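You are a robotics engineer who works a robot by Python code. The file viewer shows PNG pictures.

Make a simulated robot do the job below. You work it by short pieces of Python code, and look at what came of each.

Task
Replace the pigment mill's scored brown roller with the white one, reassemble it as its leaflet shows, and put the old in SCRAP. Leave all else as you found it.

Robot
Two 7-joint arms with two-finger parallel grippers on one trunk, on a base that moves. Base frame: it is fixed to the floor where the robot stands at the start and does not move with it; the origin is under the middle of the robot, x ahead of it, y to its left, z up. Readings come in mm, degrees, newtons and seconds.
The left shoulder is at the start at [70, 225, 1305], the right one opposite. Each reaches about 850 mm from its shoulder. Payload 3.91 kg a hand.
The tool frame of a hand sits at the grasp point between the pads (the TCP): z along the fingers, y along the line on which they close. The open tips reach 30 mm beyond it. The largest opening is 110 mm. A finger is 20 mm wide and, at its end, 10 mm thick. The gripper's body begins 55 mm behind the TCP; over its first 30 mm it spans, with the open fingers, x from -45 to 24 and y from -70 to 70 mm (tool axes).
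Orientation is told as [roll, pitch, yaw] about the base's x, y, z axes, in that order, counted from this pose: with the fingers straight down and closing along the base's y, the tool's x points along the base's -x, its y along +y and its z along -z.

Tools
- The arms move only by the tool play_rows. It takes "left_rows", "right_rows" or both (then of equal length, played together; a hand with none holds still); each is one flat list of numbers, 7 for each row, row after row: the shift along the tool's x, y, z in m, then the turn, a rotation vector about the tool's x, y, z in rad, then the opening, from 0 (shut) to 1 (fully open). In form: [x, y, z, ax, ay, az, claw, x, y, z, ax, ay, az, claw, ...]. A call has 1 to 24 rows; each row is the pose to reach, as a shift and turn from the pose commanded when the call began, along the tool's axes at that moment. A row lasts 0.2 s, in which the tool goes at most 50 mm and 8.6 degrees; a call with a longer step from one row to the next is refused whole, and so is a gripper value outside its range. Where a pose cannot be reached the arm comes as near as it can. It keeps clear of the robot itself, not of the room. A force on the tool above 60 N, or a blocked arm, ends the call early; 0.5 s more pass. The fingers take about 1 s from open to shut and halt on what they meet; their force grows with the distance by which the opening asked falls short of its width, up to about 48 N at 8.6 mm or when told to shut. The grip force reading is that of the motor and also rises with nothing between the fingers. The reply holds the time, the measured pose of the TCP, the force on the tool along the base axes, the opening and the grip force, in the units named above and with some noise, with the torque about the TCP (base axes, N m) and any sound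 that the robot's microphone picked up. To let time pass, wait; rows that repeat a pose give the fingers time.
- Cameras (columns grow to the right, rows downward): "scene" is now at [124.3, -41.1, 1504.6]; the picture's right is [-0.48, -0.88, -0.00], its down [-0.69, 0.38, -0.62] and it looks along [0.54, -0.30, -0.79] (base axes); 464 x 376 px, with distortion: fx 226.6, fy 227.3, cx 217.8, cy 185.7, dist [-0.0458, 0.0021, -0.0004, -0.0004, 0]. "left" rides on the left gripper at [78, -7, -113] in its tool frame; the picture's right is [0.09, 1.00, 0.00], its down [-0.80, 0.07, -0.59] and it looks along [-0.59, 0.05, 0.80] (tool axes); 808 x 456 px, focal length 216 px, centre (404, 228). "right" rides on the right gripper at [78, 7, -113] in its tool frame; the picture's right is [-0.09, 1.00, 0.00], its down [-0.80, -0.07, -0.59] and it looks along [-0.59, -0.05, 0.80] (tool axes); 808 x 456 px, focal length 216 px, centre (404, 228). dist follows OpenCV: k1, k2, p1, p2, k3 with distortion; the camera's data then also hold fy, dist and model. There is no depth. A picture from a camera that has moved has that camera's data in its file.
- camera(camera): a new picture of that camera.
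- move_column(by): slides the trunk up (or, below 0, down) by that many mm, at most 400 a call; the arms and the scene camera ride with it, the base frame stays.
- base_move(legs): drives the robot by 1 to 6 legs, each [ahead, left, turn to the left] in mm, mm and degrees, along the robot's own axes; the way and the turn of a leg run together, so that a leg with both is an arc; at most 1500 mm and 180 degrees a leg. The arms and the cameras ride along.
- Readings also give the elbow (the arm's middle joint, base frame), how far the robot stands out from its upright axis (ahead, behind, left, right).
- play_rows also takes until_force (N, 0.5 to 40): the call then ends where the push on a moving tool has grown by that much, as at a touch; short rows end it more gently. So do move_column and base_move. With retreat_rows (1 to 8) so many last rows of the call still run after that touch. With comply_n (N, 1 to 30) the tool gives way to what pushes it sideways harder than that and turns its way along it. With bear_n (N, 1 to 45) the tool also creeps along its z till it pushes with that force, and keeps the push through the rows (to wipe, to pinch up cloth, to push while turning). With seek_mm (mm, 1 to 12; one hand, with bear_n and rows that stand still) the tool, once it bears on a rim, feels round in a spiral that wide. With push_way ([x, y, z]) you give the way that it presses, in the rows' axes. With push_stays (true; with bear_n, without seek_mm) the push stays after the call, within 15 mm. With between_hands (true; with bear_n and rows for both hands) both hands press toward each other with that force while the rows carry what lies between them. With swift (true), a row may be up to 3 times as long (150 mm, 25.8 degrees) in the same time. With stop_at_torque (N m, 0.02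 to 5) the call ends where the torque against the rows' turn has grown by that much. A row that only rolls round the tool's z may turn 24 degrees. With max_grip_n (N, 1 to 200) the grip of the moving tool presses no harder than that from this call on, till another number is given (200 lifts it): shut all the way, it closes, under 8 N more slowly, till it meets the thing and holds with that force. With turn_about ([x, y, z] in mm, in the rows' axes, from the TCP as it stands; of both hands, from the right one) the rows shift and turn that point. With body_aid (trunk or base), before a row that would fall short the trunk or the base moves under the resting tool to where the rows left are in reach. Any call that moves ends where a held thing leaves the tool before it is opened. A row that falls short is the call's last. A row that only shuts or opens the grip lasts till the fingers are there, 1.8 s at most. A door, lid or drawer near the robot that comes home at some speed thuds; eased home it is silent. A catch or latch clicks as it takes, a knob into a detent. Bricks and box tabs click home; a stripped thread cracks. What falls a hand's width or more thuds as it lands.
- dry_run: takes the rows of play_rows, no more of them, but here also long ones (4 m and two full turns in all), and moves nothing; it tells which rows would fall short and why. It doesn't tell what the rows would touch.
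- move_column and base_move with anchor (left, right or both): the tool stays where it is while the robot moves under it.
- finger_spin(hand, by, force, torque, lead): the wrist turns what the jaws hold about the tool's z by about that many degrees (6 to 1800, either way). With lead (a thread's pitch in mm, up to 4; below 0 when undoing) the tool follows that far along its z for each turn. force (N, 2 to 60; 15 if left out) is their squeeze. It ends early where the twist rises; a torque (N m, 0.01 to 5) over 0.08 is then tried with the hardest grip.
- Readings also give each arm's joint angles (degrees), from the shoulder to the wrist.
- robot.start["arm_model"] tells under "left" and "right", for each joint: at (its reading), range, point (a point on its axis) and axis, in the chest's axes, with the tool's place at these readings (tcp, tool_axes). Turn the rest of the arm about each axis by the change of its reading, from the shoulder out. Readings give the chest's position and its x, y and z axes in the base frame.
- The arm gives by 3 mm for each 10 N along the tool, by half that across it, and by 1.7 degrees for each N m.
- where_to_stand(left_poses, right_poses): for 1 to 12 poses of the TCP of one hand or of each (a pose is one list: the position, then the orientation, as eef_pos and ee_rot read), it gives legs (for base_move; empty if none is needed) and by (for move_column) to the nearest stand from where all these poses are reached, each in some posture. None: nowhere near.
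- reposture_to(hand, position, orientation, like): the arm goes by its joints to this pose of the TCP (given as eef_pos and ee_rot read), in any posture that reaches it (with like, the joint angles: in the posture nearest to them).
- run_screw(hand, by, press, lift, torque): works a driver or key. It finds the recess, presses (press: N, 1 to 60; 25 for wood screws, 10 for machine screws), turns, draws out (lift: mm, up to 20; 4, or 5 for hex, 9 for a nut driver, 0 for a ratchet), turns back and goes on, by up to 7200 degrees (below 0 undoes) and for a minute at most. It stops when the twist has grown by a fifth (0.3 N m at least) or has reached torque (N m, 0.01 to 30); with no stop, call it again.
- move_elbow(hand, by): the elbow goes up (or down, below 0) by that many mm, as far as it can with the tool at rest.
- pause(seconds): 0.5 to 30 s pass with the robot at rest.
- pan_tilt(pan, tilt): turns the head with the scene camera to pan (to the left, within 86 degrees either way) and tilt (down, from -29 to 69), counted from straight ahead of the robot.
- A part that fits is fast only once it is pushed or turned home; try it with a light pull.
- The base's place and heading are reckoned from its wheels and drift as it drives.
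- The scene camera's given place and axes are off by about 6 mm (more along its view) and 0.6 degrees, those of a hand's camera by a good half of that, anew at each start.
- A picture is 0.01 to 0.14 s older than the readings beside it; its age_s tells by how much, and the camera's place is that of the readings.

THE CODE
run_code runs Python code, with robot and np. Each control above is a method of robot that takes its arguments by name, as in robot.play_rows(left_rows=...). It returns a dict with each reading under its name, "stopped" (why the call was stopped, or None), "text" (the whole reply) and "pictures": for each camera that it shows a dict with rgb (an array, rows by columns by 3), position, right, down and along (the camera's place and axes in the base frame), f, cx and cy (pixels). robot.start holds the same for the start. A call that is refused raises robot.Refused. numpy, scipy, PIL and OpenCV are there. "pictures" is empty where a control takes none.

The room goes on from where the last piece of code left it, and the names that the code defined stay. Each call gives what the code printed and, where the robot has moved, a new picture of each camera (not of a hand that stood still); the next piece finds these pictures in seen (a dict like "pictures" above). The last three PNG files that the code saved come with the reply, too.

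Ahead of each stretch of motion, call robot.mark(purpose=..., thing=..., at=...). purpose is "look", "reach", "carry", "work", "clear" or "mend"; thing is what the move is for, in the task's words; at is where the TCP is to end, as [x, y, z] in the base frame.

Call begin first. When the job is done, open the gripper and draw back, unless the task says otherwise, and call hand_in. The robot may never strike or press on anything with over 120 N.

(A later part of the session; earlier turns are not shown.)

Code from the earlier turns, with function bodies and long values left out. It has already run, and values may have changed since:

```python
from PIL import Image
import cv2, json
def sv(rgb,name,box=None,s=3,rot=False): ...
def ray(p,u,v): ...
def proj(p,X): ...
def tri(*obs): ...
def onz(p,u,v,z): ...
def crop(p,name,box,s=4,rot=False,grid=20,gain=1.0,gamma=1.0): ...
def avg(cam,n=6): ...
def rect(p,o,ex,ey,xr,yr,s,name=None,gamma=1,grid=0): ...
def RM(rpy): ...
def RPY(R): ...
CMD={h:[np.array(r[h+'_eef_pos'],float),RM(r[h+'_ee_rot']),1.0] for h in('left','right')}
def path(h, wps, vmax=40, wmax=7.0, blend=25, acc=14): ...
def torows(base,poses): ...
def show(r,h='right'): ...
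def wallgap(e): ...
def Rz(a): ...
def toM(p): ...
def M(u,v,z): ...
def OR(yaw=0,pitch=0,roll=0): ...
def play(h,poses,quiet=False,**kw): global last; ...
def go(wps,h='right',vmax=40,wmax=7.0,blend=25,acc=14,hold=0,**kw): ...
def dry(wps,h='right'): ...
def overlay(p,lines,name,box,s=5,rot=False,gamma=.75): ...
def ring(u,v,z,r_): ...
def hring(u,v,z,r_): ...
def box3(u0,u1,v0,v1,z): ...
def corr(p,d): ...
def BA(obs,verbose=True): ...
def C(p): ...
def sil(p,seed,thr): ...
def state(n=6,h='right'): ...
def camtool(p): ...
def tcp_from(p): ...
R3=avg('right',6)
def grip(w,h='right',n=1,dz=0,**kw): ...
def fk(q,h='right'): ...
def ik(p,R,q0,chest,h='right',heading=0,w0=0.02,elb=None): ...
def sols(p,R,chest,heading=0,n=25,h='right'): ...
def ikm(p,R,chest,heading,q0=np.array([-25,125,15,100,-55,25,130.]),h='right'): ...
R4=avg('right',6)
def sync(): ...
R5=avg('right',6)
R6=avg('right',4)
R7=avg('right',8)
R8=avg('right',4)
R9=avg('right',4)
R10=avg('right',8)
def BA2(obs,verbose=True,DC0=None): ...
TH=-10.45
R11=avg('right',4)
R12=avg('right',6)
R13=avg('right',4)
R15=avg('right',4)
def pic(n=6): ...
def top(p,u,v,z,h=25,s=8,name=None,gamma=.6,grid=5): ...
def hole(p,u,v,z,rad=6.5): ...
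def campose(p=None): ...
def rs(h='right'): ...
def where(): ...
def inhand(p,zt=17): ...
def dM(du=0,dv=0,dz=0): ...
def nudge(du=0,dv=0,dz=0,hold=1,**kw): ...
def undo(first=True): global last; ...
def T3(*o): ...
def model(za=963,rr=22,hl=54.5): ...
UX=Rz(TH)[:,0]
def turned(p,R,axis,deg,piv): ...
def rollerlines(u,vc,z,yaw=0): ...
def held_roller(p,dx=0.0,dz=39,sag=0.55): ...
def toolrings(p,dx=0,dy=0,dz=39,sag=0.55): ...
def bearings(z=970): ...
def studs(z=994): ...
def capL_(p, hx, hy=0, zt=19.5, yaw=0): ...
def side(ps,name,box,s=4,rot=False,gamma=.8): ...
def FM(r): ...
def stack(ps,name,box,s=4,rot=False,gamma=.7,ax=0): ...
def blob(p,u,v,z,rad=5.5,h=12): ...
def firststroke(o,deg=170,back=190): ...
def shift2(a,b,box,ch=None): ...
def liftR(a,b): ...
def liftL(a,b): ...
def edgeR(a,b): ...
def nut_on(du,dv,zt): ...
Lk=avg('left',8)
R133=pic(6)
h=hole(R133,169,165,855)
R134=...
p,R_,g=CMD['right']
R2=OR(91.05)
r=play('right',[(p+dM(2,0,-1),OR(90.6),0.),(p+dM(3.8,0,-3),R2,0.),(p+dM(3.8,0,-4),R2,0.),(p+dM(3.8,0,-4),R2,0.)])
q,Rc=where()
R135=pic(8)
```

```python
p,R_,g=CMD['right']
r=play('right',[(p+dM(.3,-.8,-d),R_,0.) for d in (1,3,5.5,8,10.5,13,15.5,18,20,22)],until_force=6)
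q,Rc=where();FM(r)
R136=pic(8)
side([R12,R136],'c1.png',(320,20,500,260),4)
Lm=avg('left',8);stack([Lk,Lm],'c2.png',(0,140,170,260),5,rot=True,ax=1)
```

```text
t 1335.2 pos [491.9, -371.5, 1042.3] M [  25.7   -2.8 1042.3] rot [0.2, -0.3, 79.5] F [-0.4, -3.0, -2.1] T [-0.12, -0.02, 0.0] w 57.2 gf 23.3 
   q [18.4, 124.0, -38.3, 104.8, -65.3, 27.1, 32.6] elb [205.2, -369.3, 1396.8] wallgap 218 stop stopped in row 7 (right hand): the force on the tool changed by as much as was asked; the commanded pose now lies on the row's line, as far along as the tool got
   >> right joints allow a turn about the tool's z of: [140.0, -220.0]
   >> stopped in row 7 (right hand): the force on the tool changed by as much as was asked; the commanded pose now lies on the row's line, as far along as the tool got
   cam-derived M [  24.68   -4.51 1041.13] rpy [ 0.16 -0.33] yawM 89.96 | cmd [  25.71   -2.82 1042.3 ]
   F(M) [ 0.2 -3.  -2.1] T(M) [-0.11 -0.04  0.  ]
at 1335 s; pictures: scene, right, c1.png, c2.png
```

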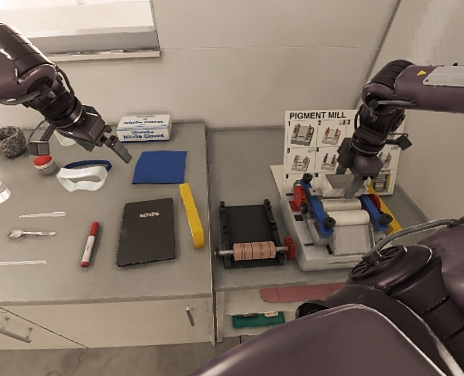

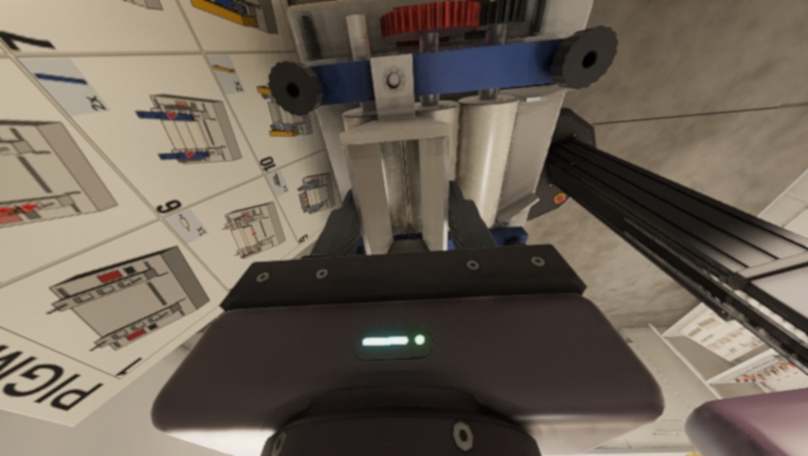

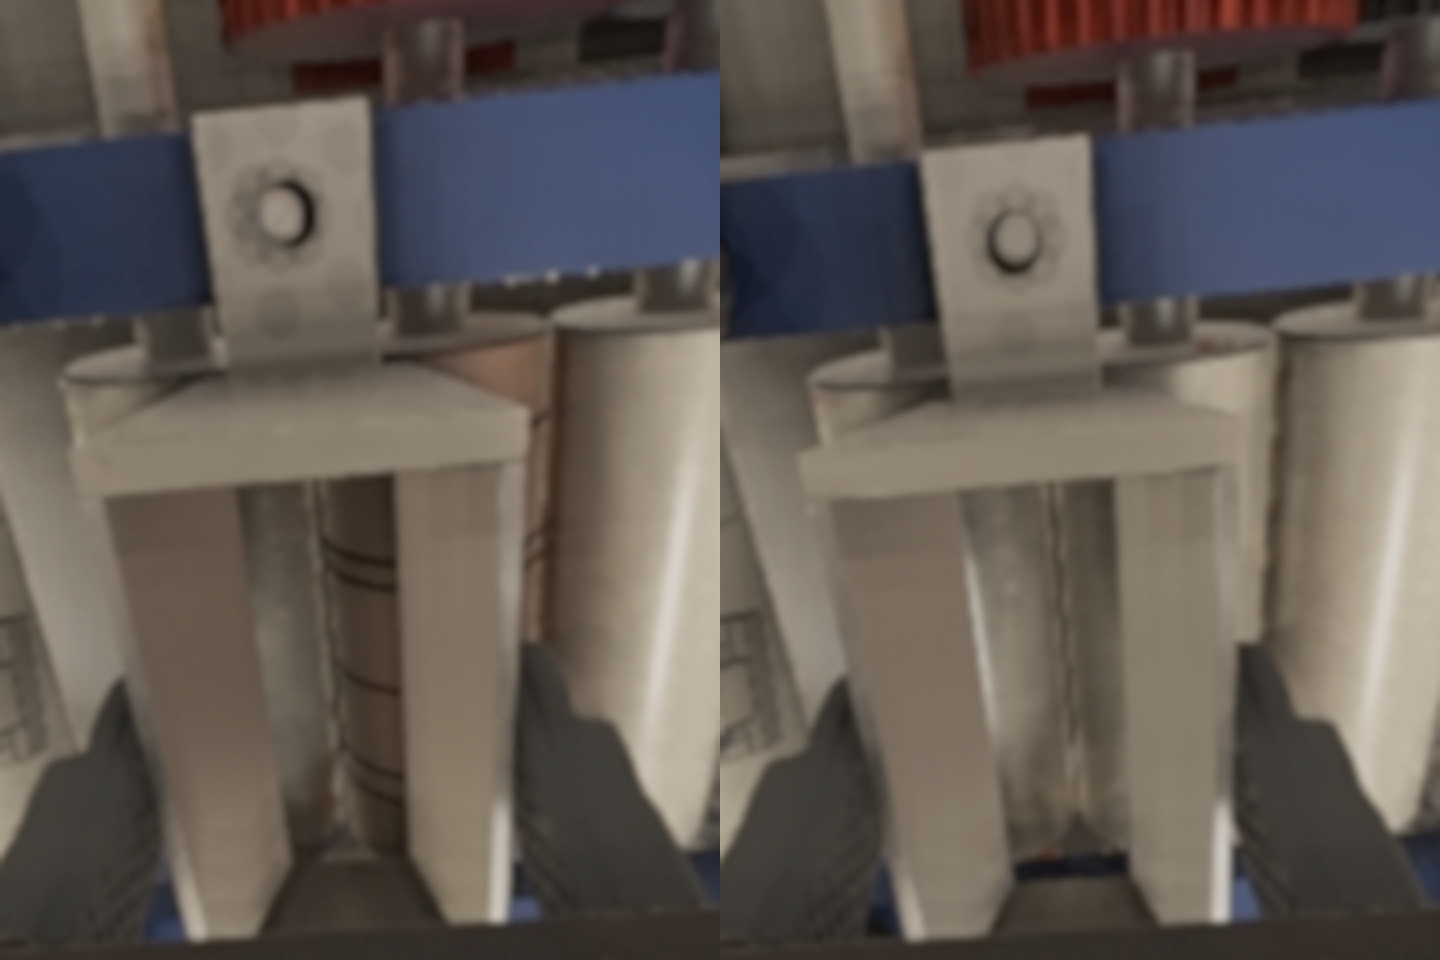

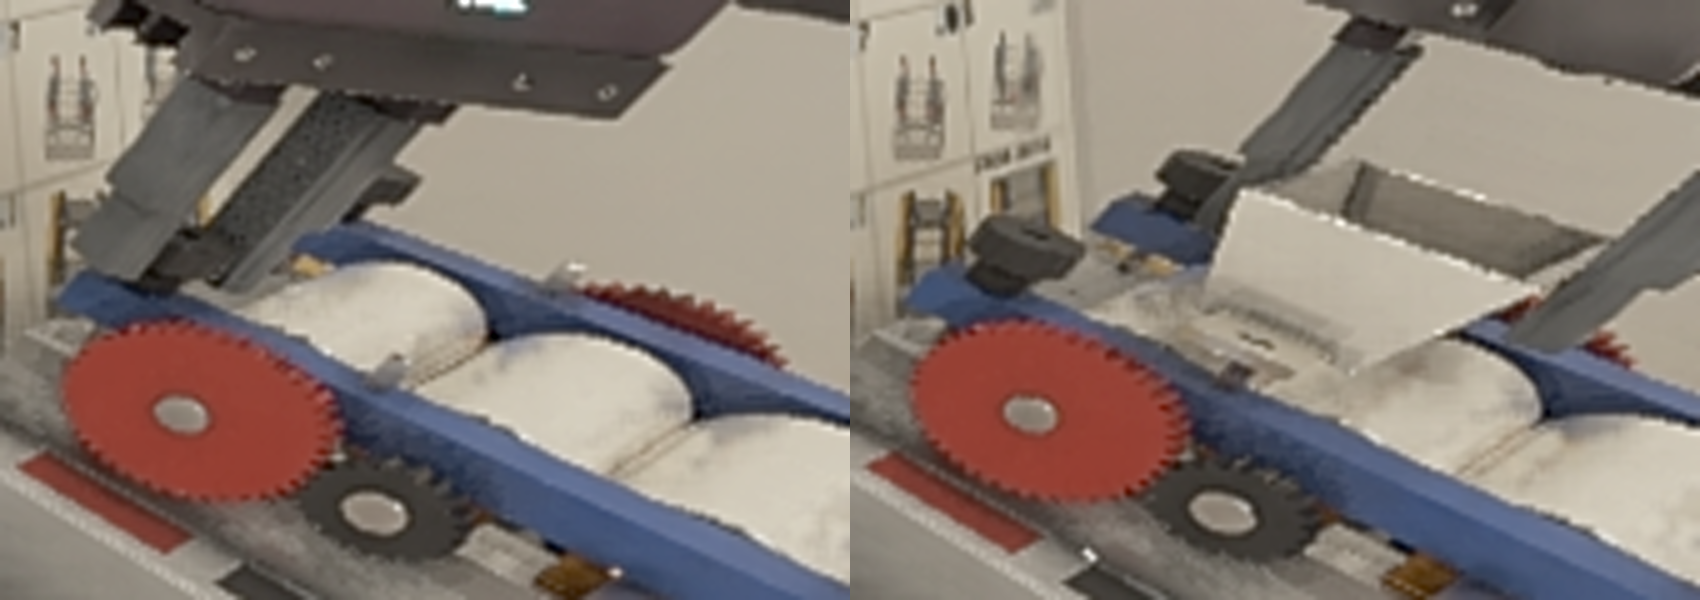

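```python
stack([Lk,Lm],'c1.png',(70,172,110,206),22,rot=True,ax=1,gamma=1.3)
P0=np.array([23,75,998.])
a=proj(Lm,[M(*P0)]+[M(*(P0+d)) for d in np.eye(3)]);print(a[0],'du',a[1]-a[0],'dv',a[2]-a[0],'dz',a[3]-a[0])
print(shift2(Lk,Lm,(110,160,155,192)))
for k in ('R86','R126','R127','R97'):
    try: print(k,blob(globals()[k],23,75,997.5),blob(globals()[k],23,-75,997.5) if k=='R86' else '')
    except Exception as e: print(k,e)
Image.fromarray(np.hstack([top(R13,23,0,1022,80,4,grid=10),top(R135,23,0,1018,80,4,grid=10),top(R136,23,0,1008,80,4,grid=10)])).save('c2.png')
```

```text
[ 89.06 187.91] du [0.92 0.39] dv [ 0.28 -0.14] dz [-0.49  0.46]
[0.27 0.12]
R86 [24.45 75.76] [ 24.89 -75.18]
R126 [21.76 75.52] 
R127 [23.08 75.4 ] 
R97 [26.14 76.13]
at 1335 s; pictures: c1.png, c2.png
```

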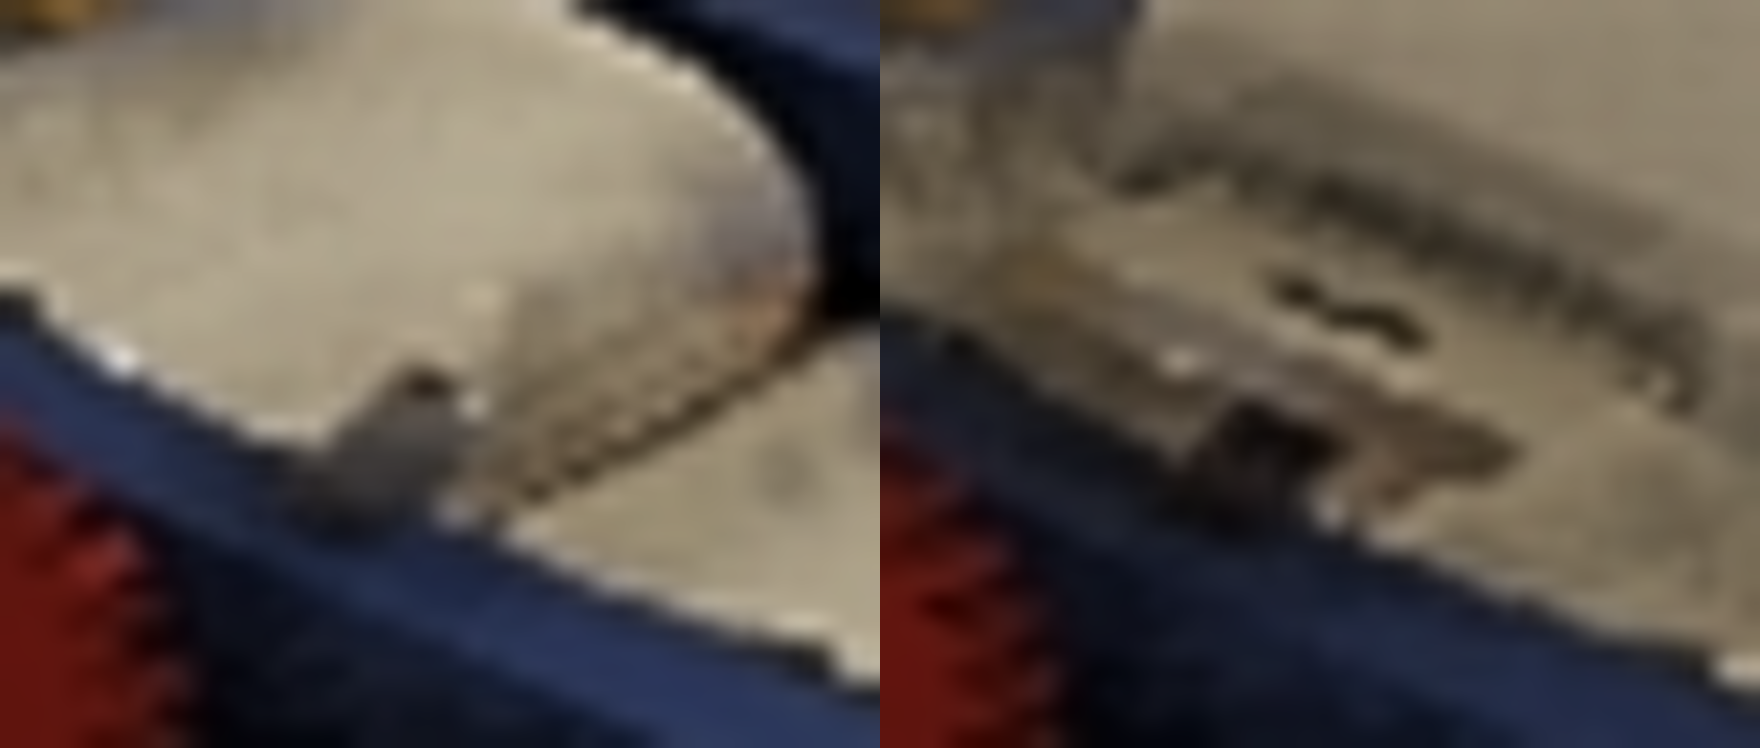

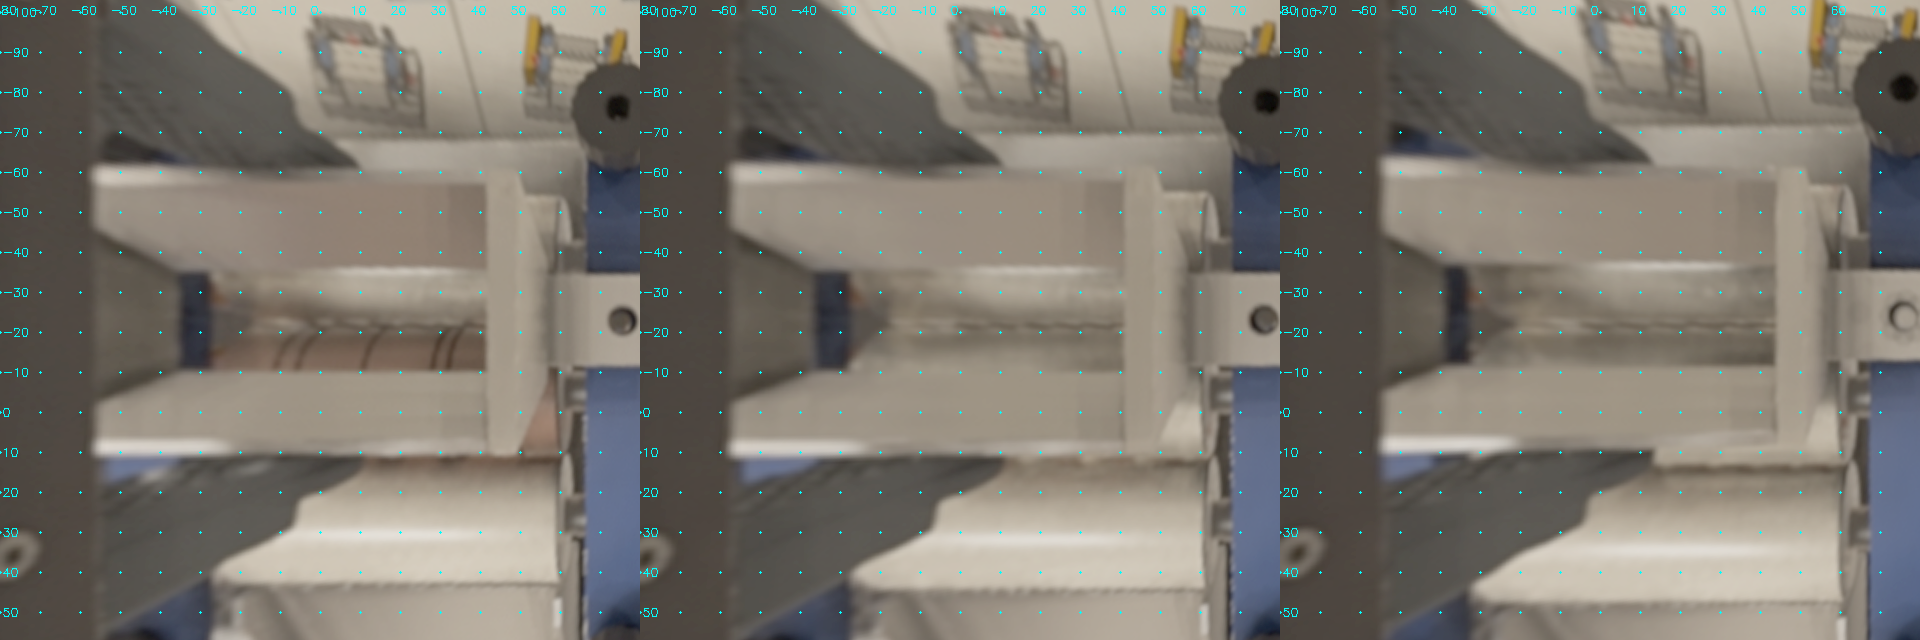

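```python
robot.mark(purpose='work',thing='hopper',at=M(23,-2,1034).tolist())
p,R_,g=CMD['right']
piv=p+dM(0,-73,0)
ps=[]
for a,dz in ((.5,.5),(1.0,.7),(1.0,.7)):
    pp,RR=turned(p,R_,[0,0,1],a,piv);ps.append((pp+dM(-.2,-.5,dz),RR,0.))
r=play('right',ps);FM(r);where()
Ln=avg('left',8)
stack([Lm,Ln],'c1.png',(70,172,110,206),22,rot=True,ax=1,gamma=1.3)
```

```text
t 1335.9 pos [490.9, -371.7, 1042.6] M [  24.8   -3.2 1042.6] rot [-0.1, 0.0, 80.5] F [0.0, -2.5, -1.9] T [-0.06, 0.05, -0.01] w 57.2 gf 22.9 
   q [18.7, 124.4, -38.6, 105.4, -65.1, 26.7, 31.9] elb [205.2, -367.9, 1400.3] wallgap 220 stop None
   >> right joints allow a turn about the tool's z of: [140.0, -220.0]
   F(M) [ 0.5 -2.5 -1.9] T(M) [-0.07  0.04 -0.01]
   cam-derived M [  23.48   -4.25 1041.44] rpy [ 0.05 -0.11] yawM 90.92 | cmd [  24.23   -3.33 1043.  ]
at 1336 s; pictures: scene, c1.png
```

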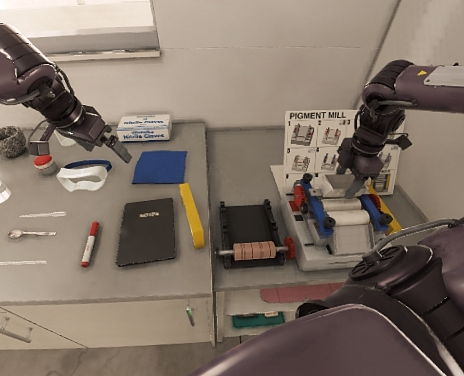

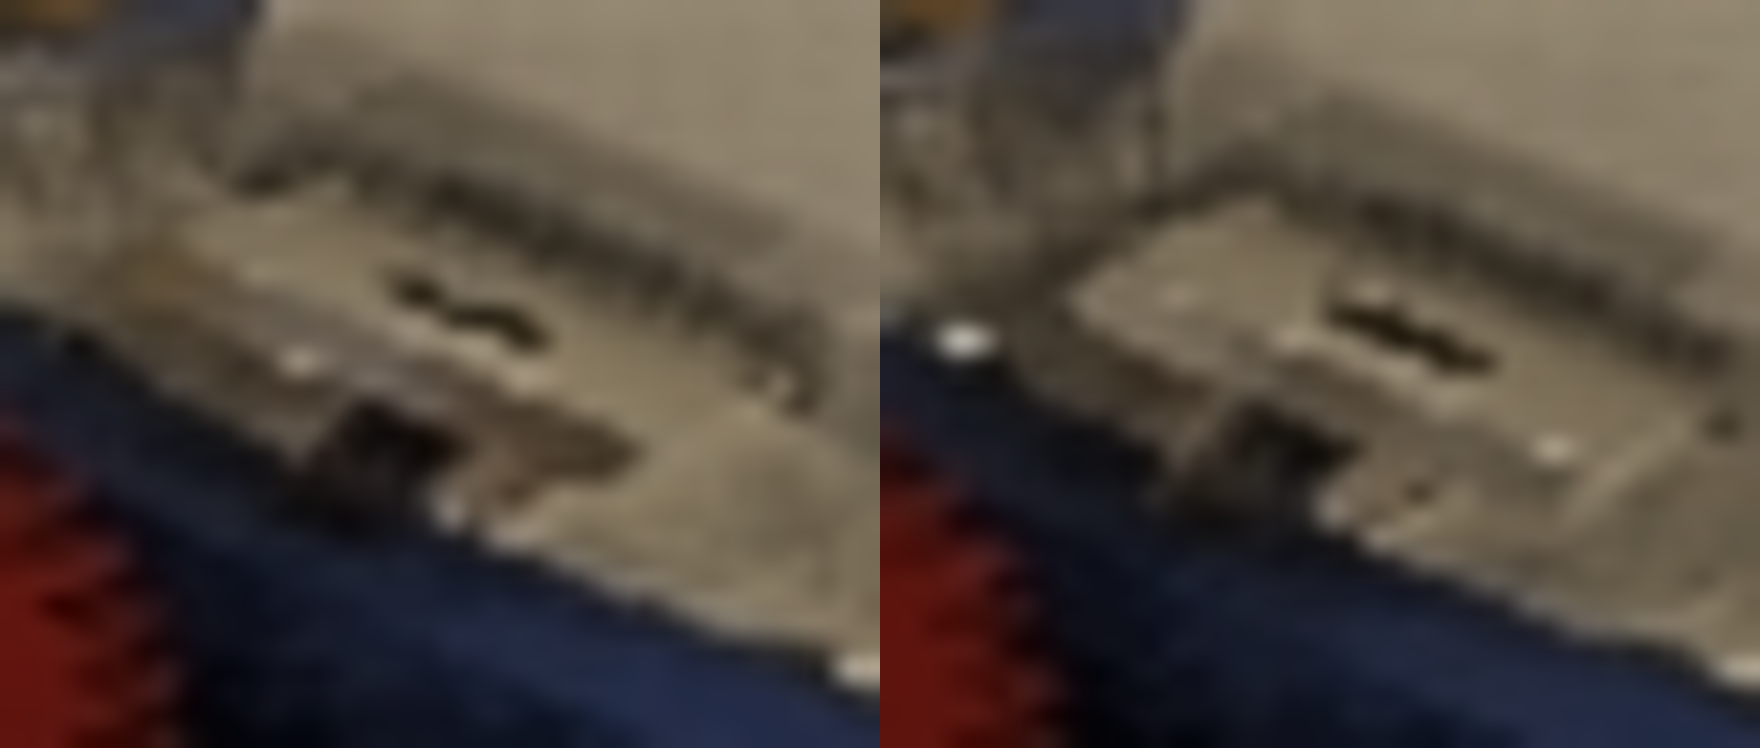

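```python
p,R_,g=CMD['right']
r=play('right',[(p+dM(.1,0,0),R_,0.)]*10,bear_n=5);FM(r);where()
Lo=avg('left',8)
stack([Ln,Lo],'c1.png',(50,160,130,230),11,rot=True,ax=1,gamma=1.0)
R137=pic(8)
side([R12,R137],'c2.png',(320,20,500,260),4)
```

```text
t 1338.1 pos [491.0, -371.2, 1037.4] M [  24.8   -2.7 1037.4] rot [-0.2, 0.1, 80.5] F [0.5, -1.8, 0.3] T [-0.18, 0.08, -0.01] w 57.2 gf 22.9 
   q [18.6, 124.0, -39.1, 105.5, -64.6, 26.0, 32.1] elb [206.7, -371.6, 1397.1] wallgap 217 stop None
   >> right joints allow a turn about the tool's z of: [140.0, -220.0]
   F(M) [ 0.8 -1.7  0.3] T(M) [-0.19  0.05 -0.01]
   cam-derived M [  23.53   -4.43 1036.91] rpy [-0.13  0.15] yawM 90.89 | cmd [  24.77   -2.69 1037.4 ]
at 1338 s; pictures: scene, right, c1.png, c2.png
```

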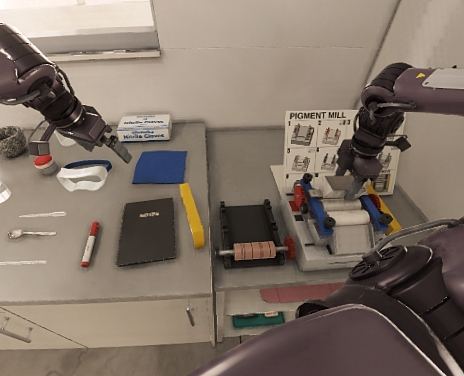

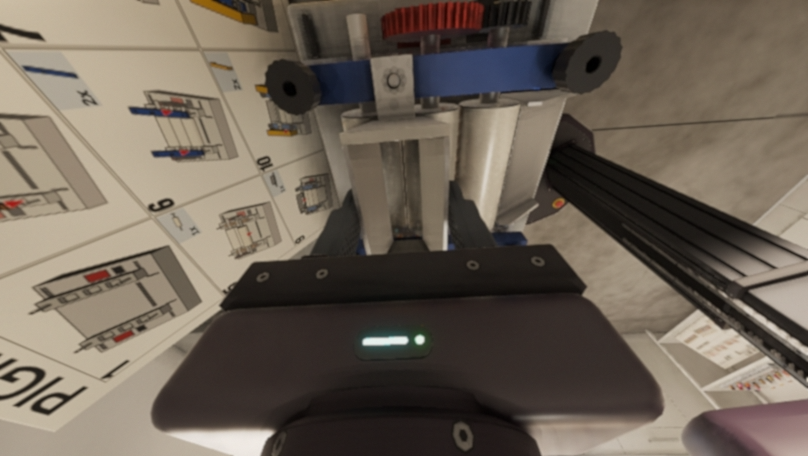

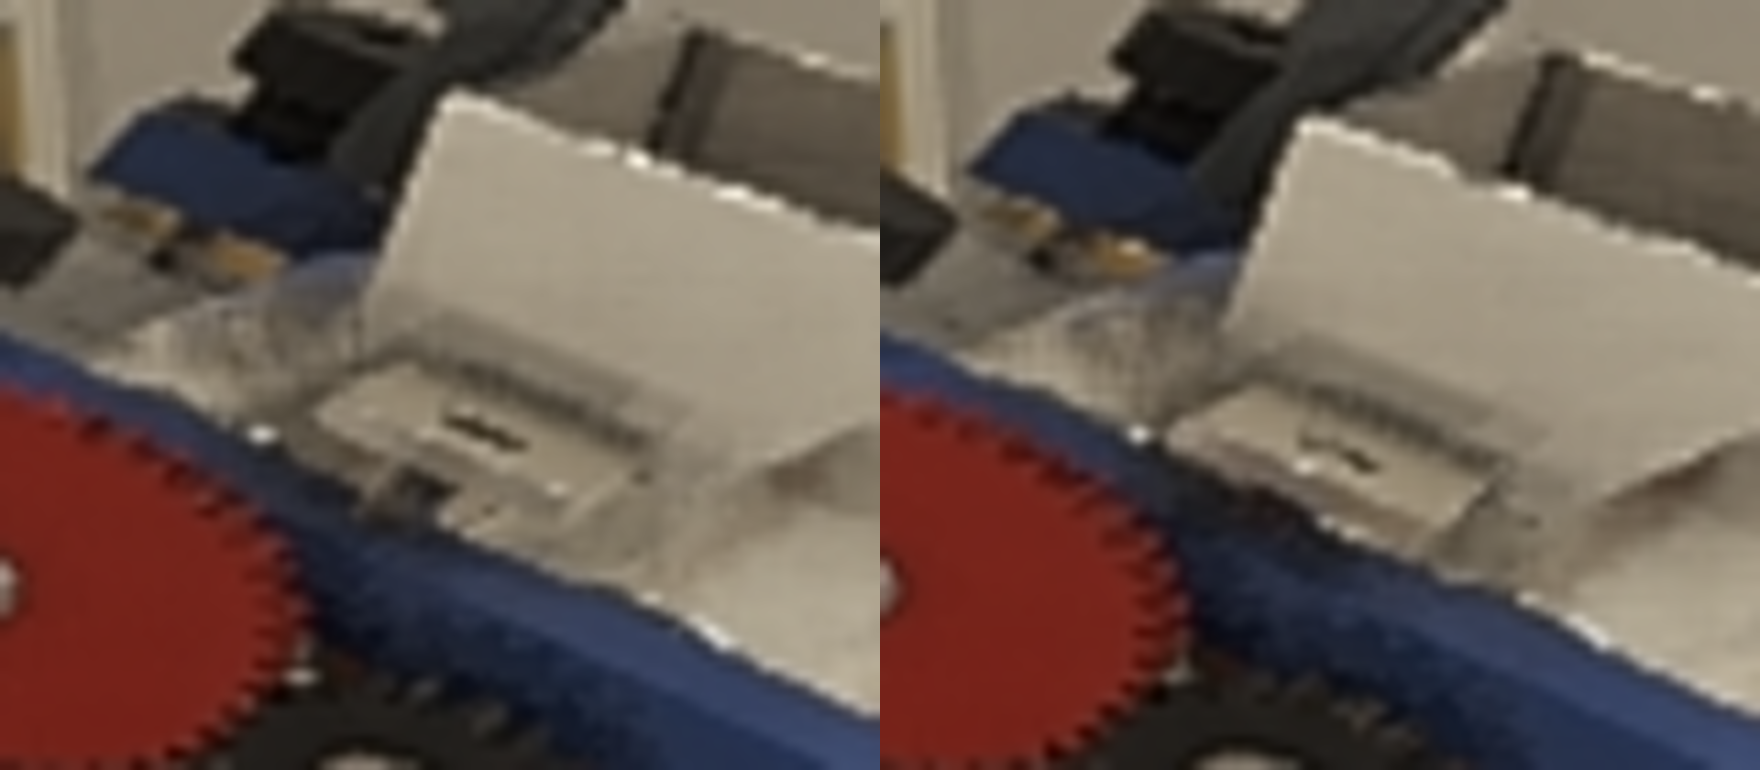

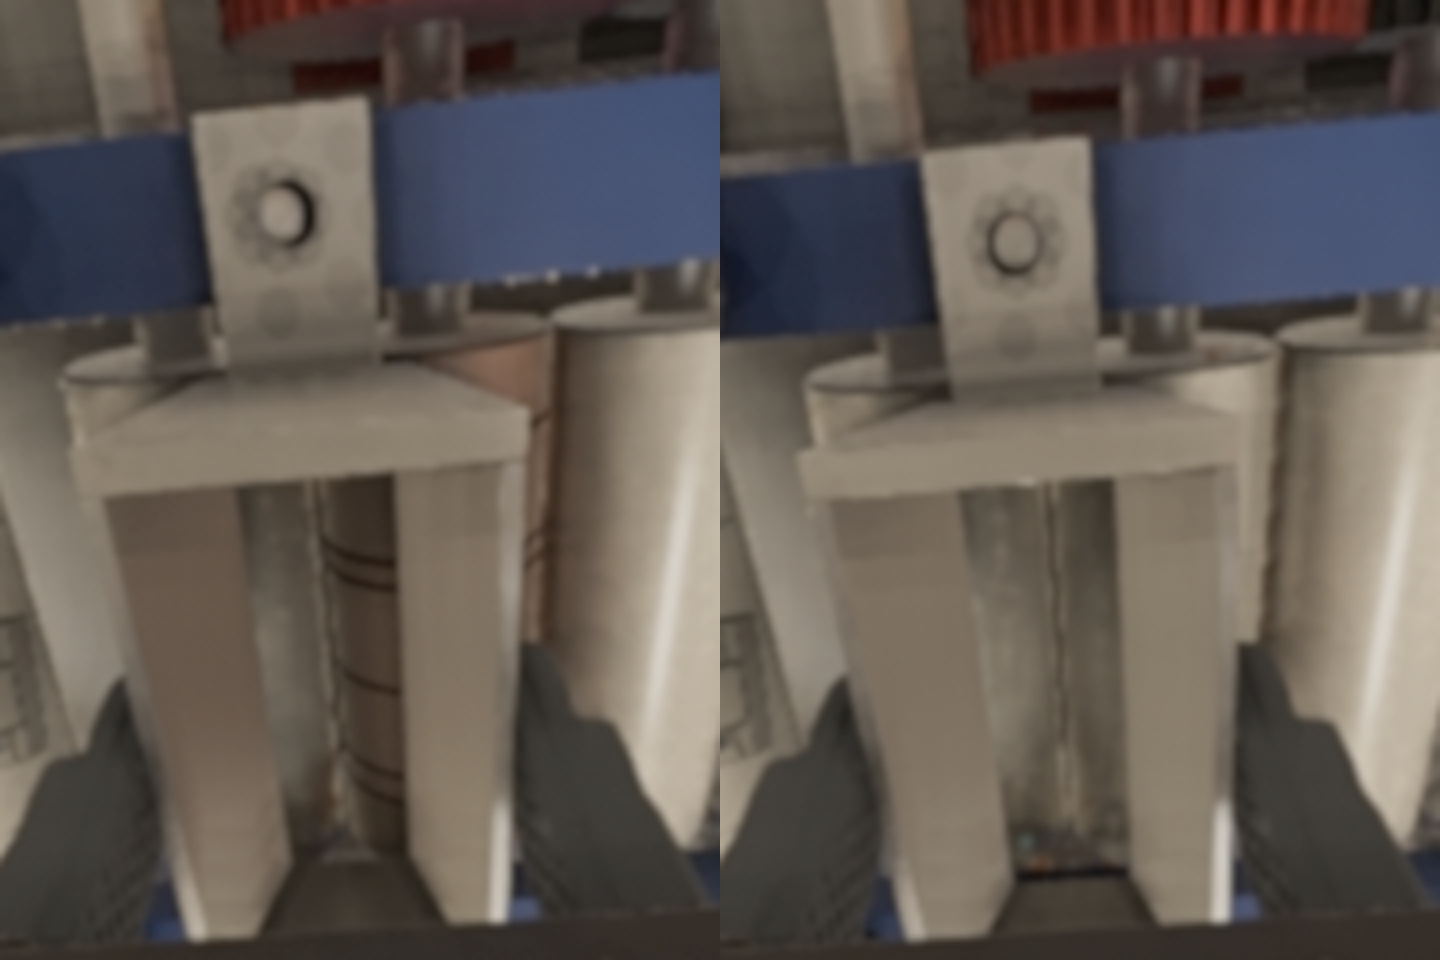

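```python
p,R_,g=CMD['right']
piv=p+dM(0,-76,-50)
ps=[]
for a in (.4,1.0,1.6,2.2,2.7,3.0):
    pp,RR=turned(p,R_,UX,-a,piv);ps.append((pp+dM(0,-.5,0),RR,0.))
r=play('right',ps,until_force=6);FM(r);where()
Lp=avg('left',8)
robot.mark(purpose='clear',thing='hopper',at=M(23,0,1036).tolist())
r=grip(72);FM(r)
Lq=avg('left',8)
stack([Lp,Lq],'c1.png',(50,160,130,230),11,rot=True,ax=1,gamma=1.0)
R138=pic(8)
side([R12,R138],'c2.png',(320,20,500,260),4)
```

```text
t 1339.6 pos [489.7, -369.6, 1033.2] M [  23.2   -1.3 1033.2] rot [0.1, 2.8, 80.6] F [-1.2, -0.6, 0.9] T [-0.16, 0.04, -0.1] w 57.2 gf 23.0 
   q [16.1, 123.3, -36.7, 106.2, -65.8, 23.4, 33.5] elb [212.5, -370.3, 1396.3] wallgap 219 stop None
   >> right joints allow a turn about the tool's z of: [140.0, -220.0]
   F(M) [-1.1 -0.8  0.9] T(M) [-0.17  0.01 -0.1 ]
   cam-derived M [  23.49   -1.12 1032.38] rpy [0.21 2.89] yawM 91.1 | cmd [  24.77   -0.67 1033.35]
t 1340.4 pos [492.3, -367.7, 1032.8] M [  25.4    1.  1032.8] rot [-0.2, 2.9, 80.6] F [0.1, 0.1, -0.8] T [-0.01, 0.0, -0.03] w 72.2 gf 0.1 
   q [16.8, 123.5, -37.2, 106.8, -65.4, 22.9, 33.9] elb [209.0, -369.3, 1398.1] wallgap 219 stop None
   >> right joints allow a turn about the tool's z of: [140.0, -220.0]
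   F(M) [ 0.1  0.1 -0.8] T(M) [-0.01 -0.   -0.03]
at 1340 s; pictures: scene, right, c1.png, c2.png
```

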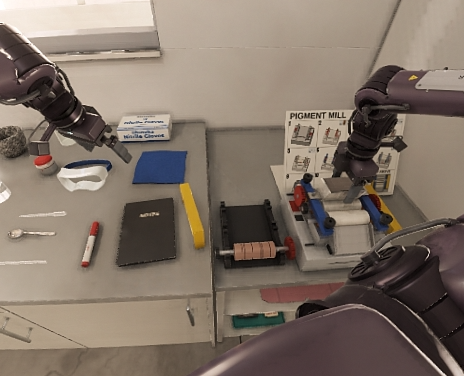

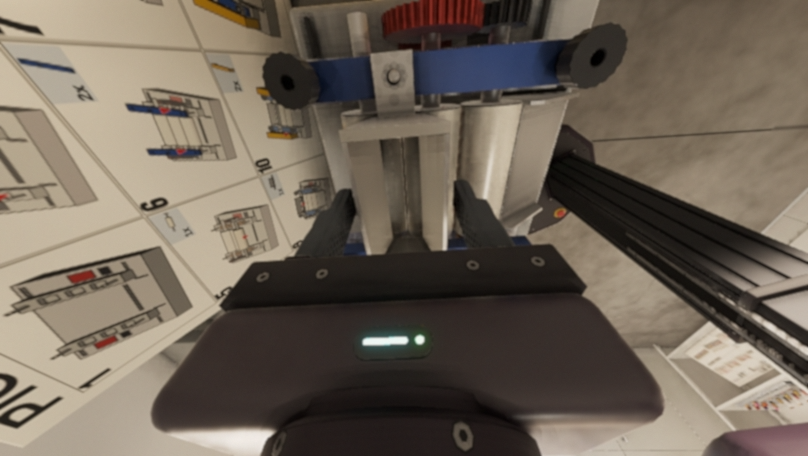

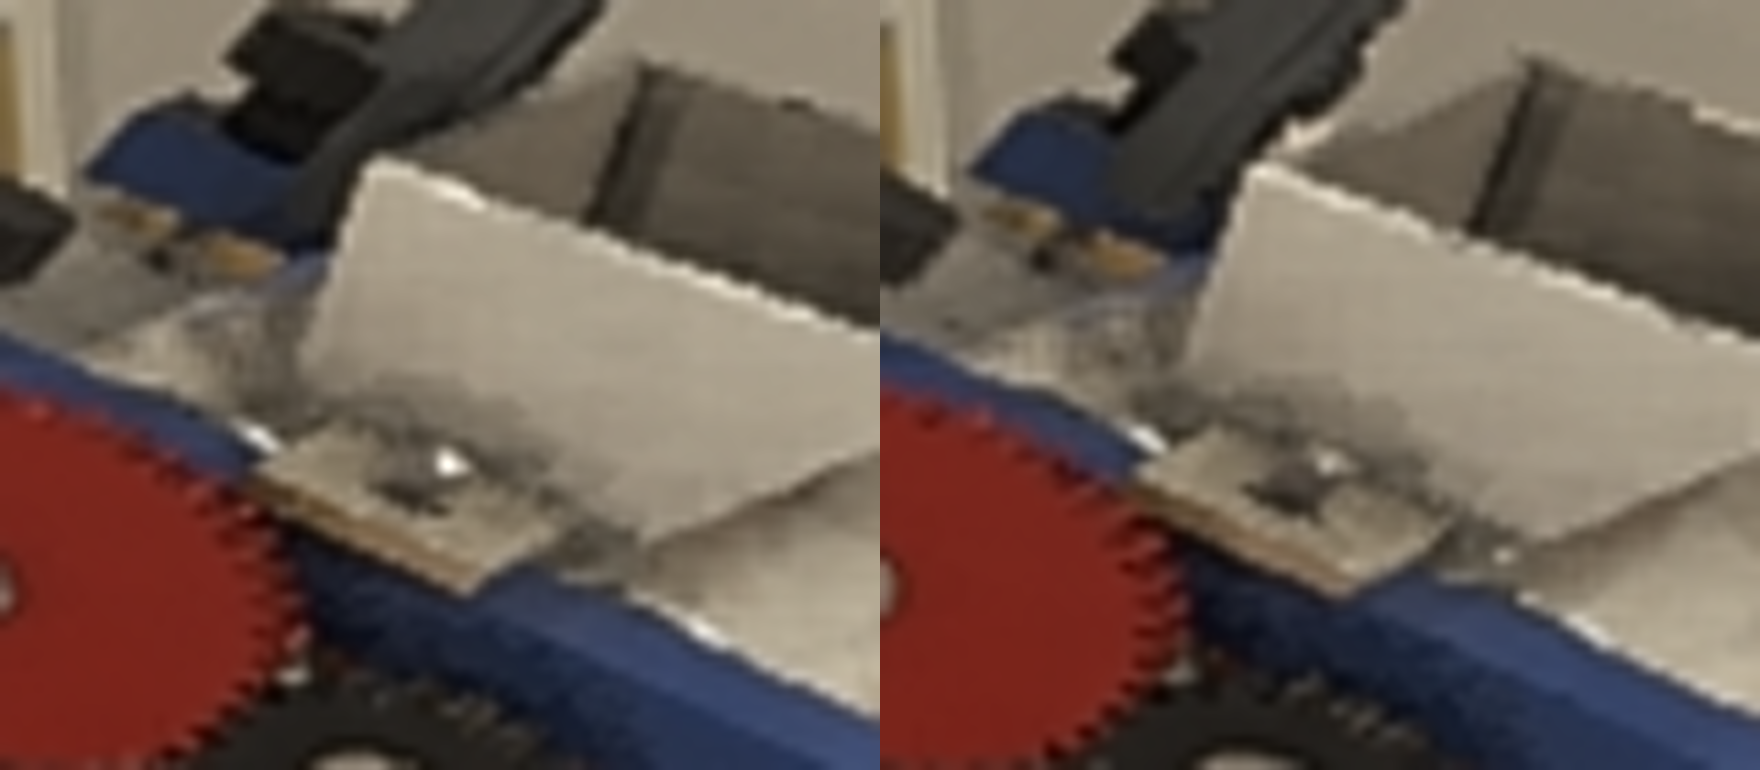

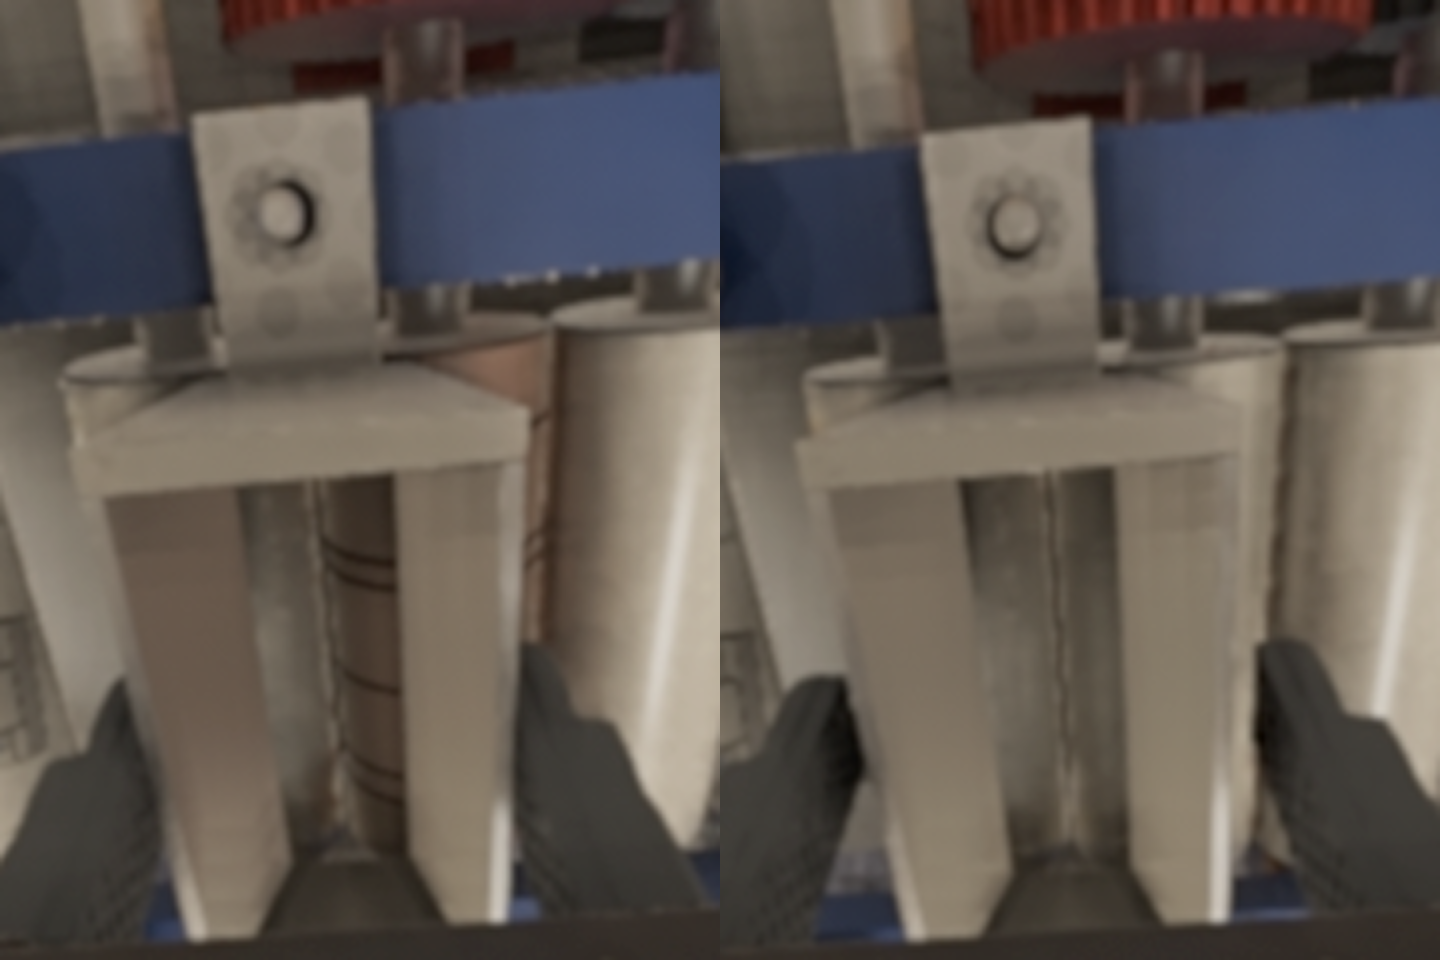

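```python
for k in ('R3','R4','R5','R6','R7','R8','R9','R10','R11'):
    t,Rc=campose(globals()[k]);print(k,toM(t).round(1),(RPY(Rc)-[0,0,TH]).round(1))
def grid(ps,name,box,s=2,cols=3,gamma=.75,rot=False):
    ims=[]
    for p in ps:
        x0,y0,x1,y1=box
        a=((p['rgb'][y0:y1,x0:x1]/255.)**gamma*255).astype(np.uint8)
        a=cv2.resize(a,None,fx=s,fy=s,interpolation=cv2.INTER_CUBIC)
        ims.append(a[::-1,::-1] if rot else a)
    while len(ims)%cols: ims.append(np.zeros_like(ims[0]))
    Image.fromarray(np.vstack([np.hstack(ims[i:i+cols]) for i in range(0,len(ims),cols)])).save(name)
grid([R3,R4,R5,R6,R7,R8,R9,R10,R11],'c1.png',(250,0,560,260),2)
```

```text
R3 [ -10.4  103.4 1018.3] [ 0.2 -0.1 -0.5]
R4 [ -10.7  101.4 1160.7] [ 0.2 -0.1 -0.5]
R5 [  25.8  349.7 1090.4] [ 0.3 -0.  17.5]
R6 [  6.7 415.6 998.3] [-0.1 -0.1 13.9]
R7 [ -15.1 -110.4 1050.2] [ 0.2  0.  -0.5]
R8 [ -12.9 -108.2 1052.7] [ 0.2 -0.2 -0.3]
R9 [   6.2 -161.4  947. ] [-0.1 -0.  -0.3]
R10 [  21.8   -1.6 1085.7] [ 0.5 -0.2 89.7]
R11 [  22.    -1.7 1033.5] [ 0.  -0.2 90.1]
at 1340 s; pictures: c1.png
```

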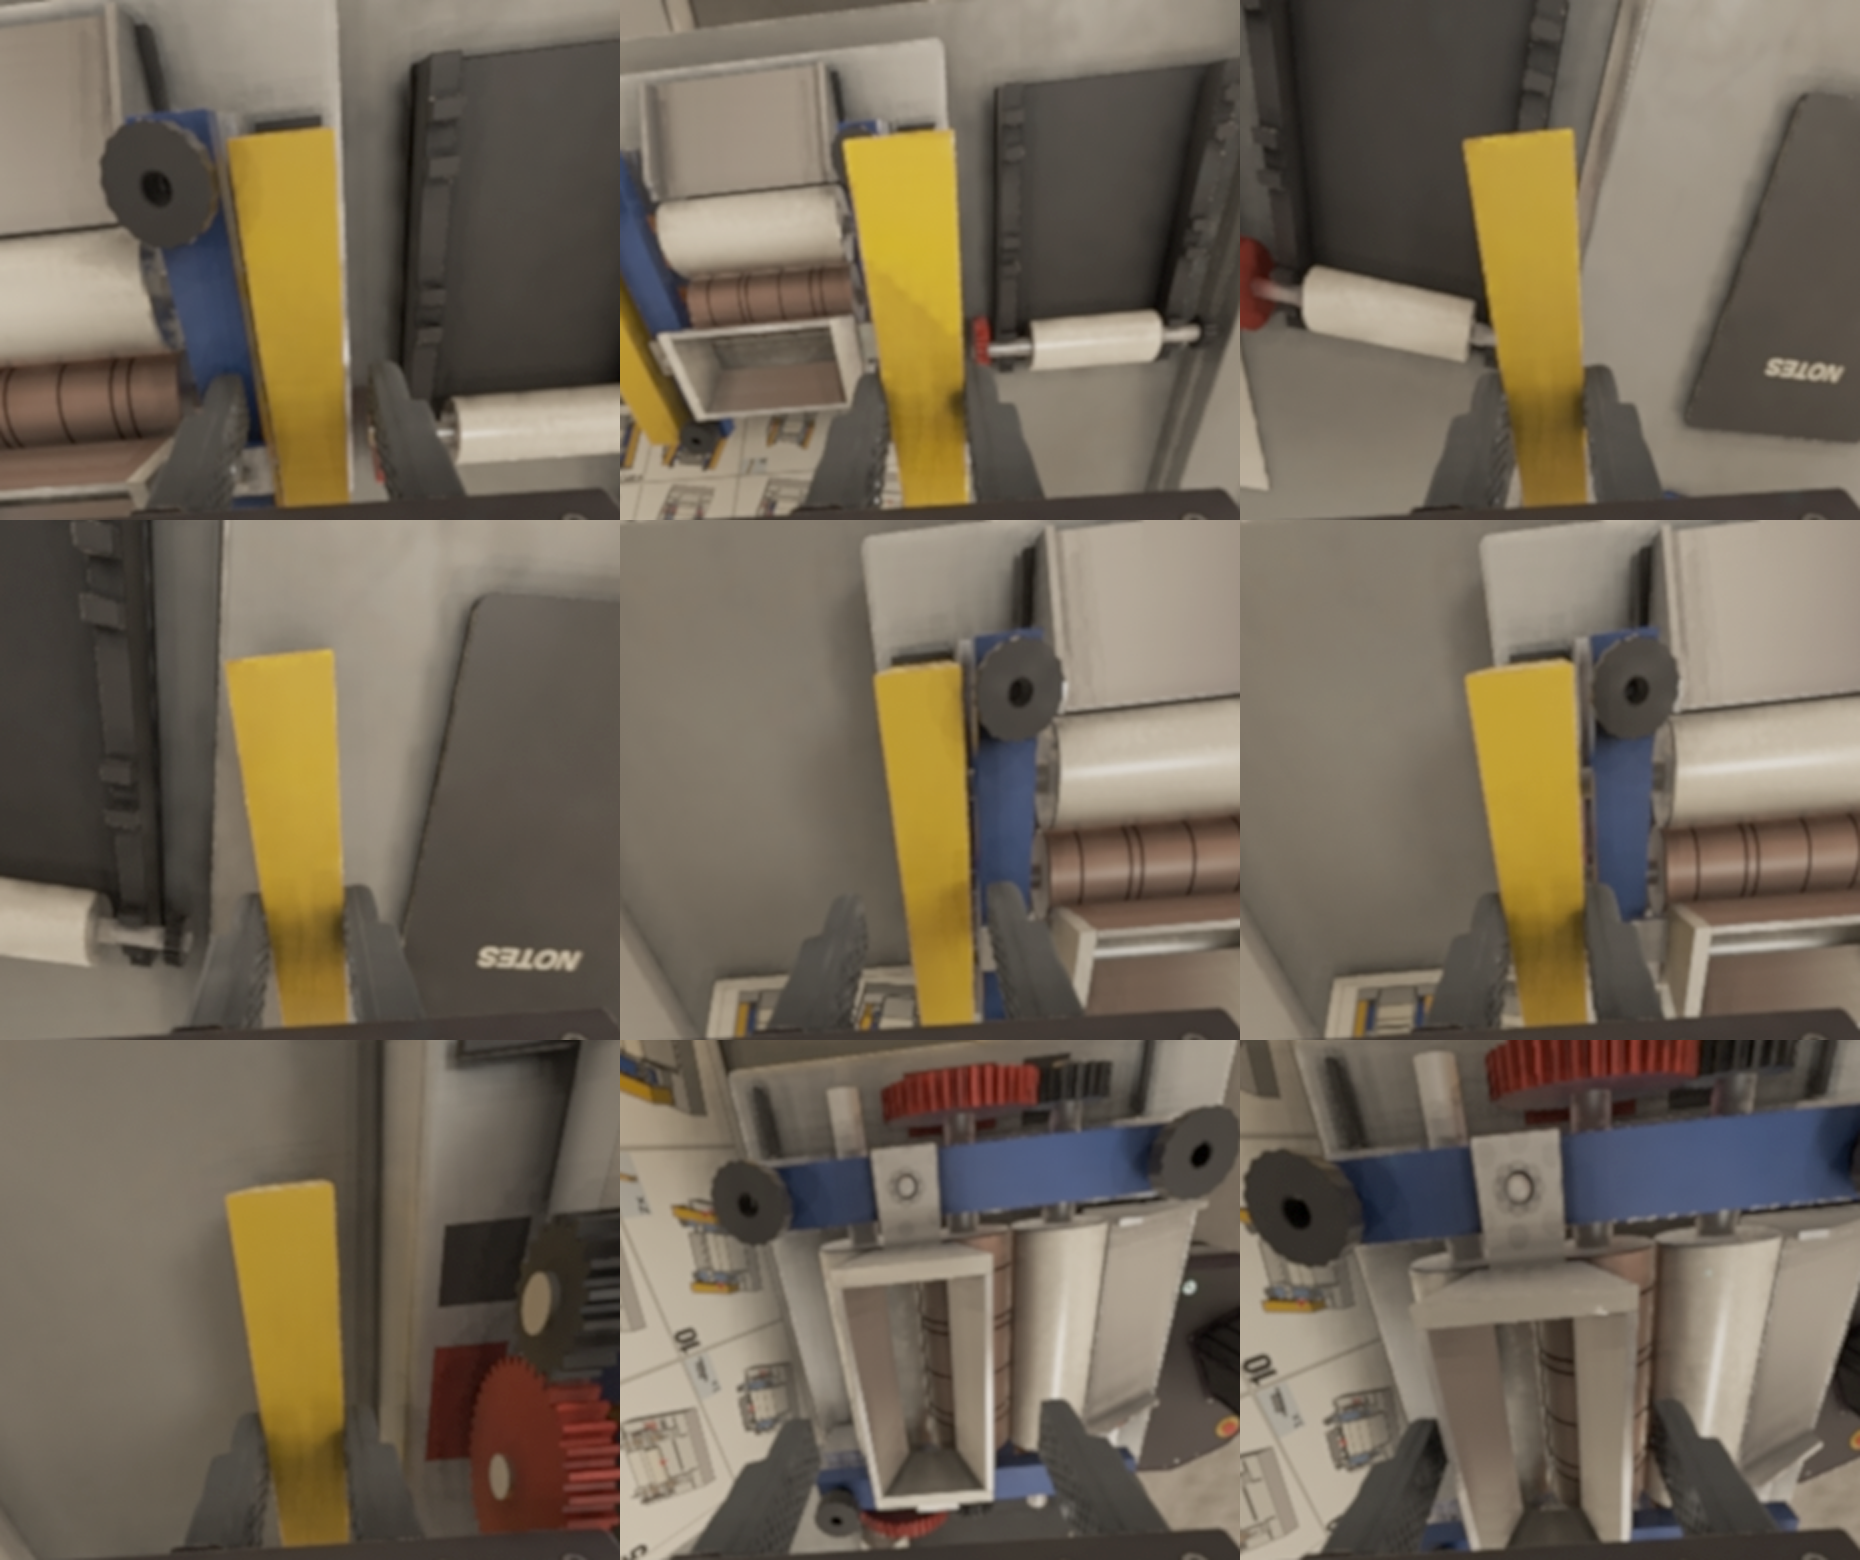

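```python
rs()
robot.mark(purpose='reach',thing='right gear guard',at=M(8,-162,947).tolist())
p=toM(CMD['right'][0])
wps=[(M(p[0],p[1],1070),OR(90),72),(M(14,-95,1072),OR(40),55),(M(7,-158,1035),OR(3),46),(M(7,-161.5,985),OR(0),46)]
dry(wps)
r=go(wps,acc=9,wmax=7.5,hold=1)
q,Rc=where()
R139=pic(6)
Image.fromarray(np.hstack([top(R9,-30,-162,927.5,70,6,grid=10),top(R139,-30,-162,927.5,70,6,grid=10)])).save('c1.png')
```

```text
every row is in reach
t 1344.7 pos [446.4, -524.3, 981.9] M [   8.7 -161.3  981.9] rot [0.0, 0.1, -10.2] F [-0.5, -0.4, -0.1] T [0.02, 0.0, 0.01] w 46.1 gf 0.1 
   q [31.9, 116.2, -64.0, 81.6, -64.1, 25.8, 95.5] elb [194.5, -398.0, 1349.1] wallgap 188 stop None
   >> right joints allow a turn about the tool's z of: [80.0, -350.0]
   cam-derived M [   6.17 -161.76  982.31] rpy [0.04 0.21] yawM 0.32 | cmd [   7.  -161.5  985. ]
at 1345 s; pictures: scene, right, c1.png
```

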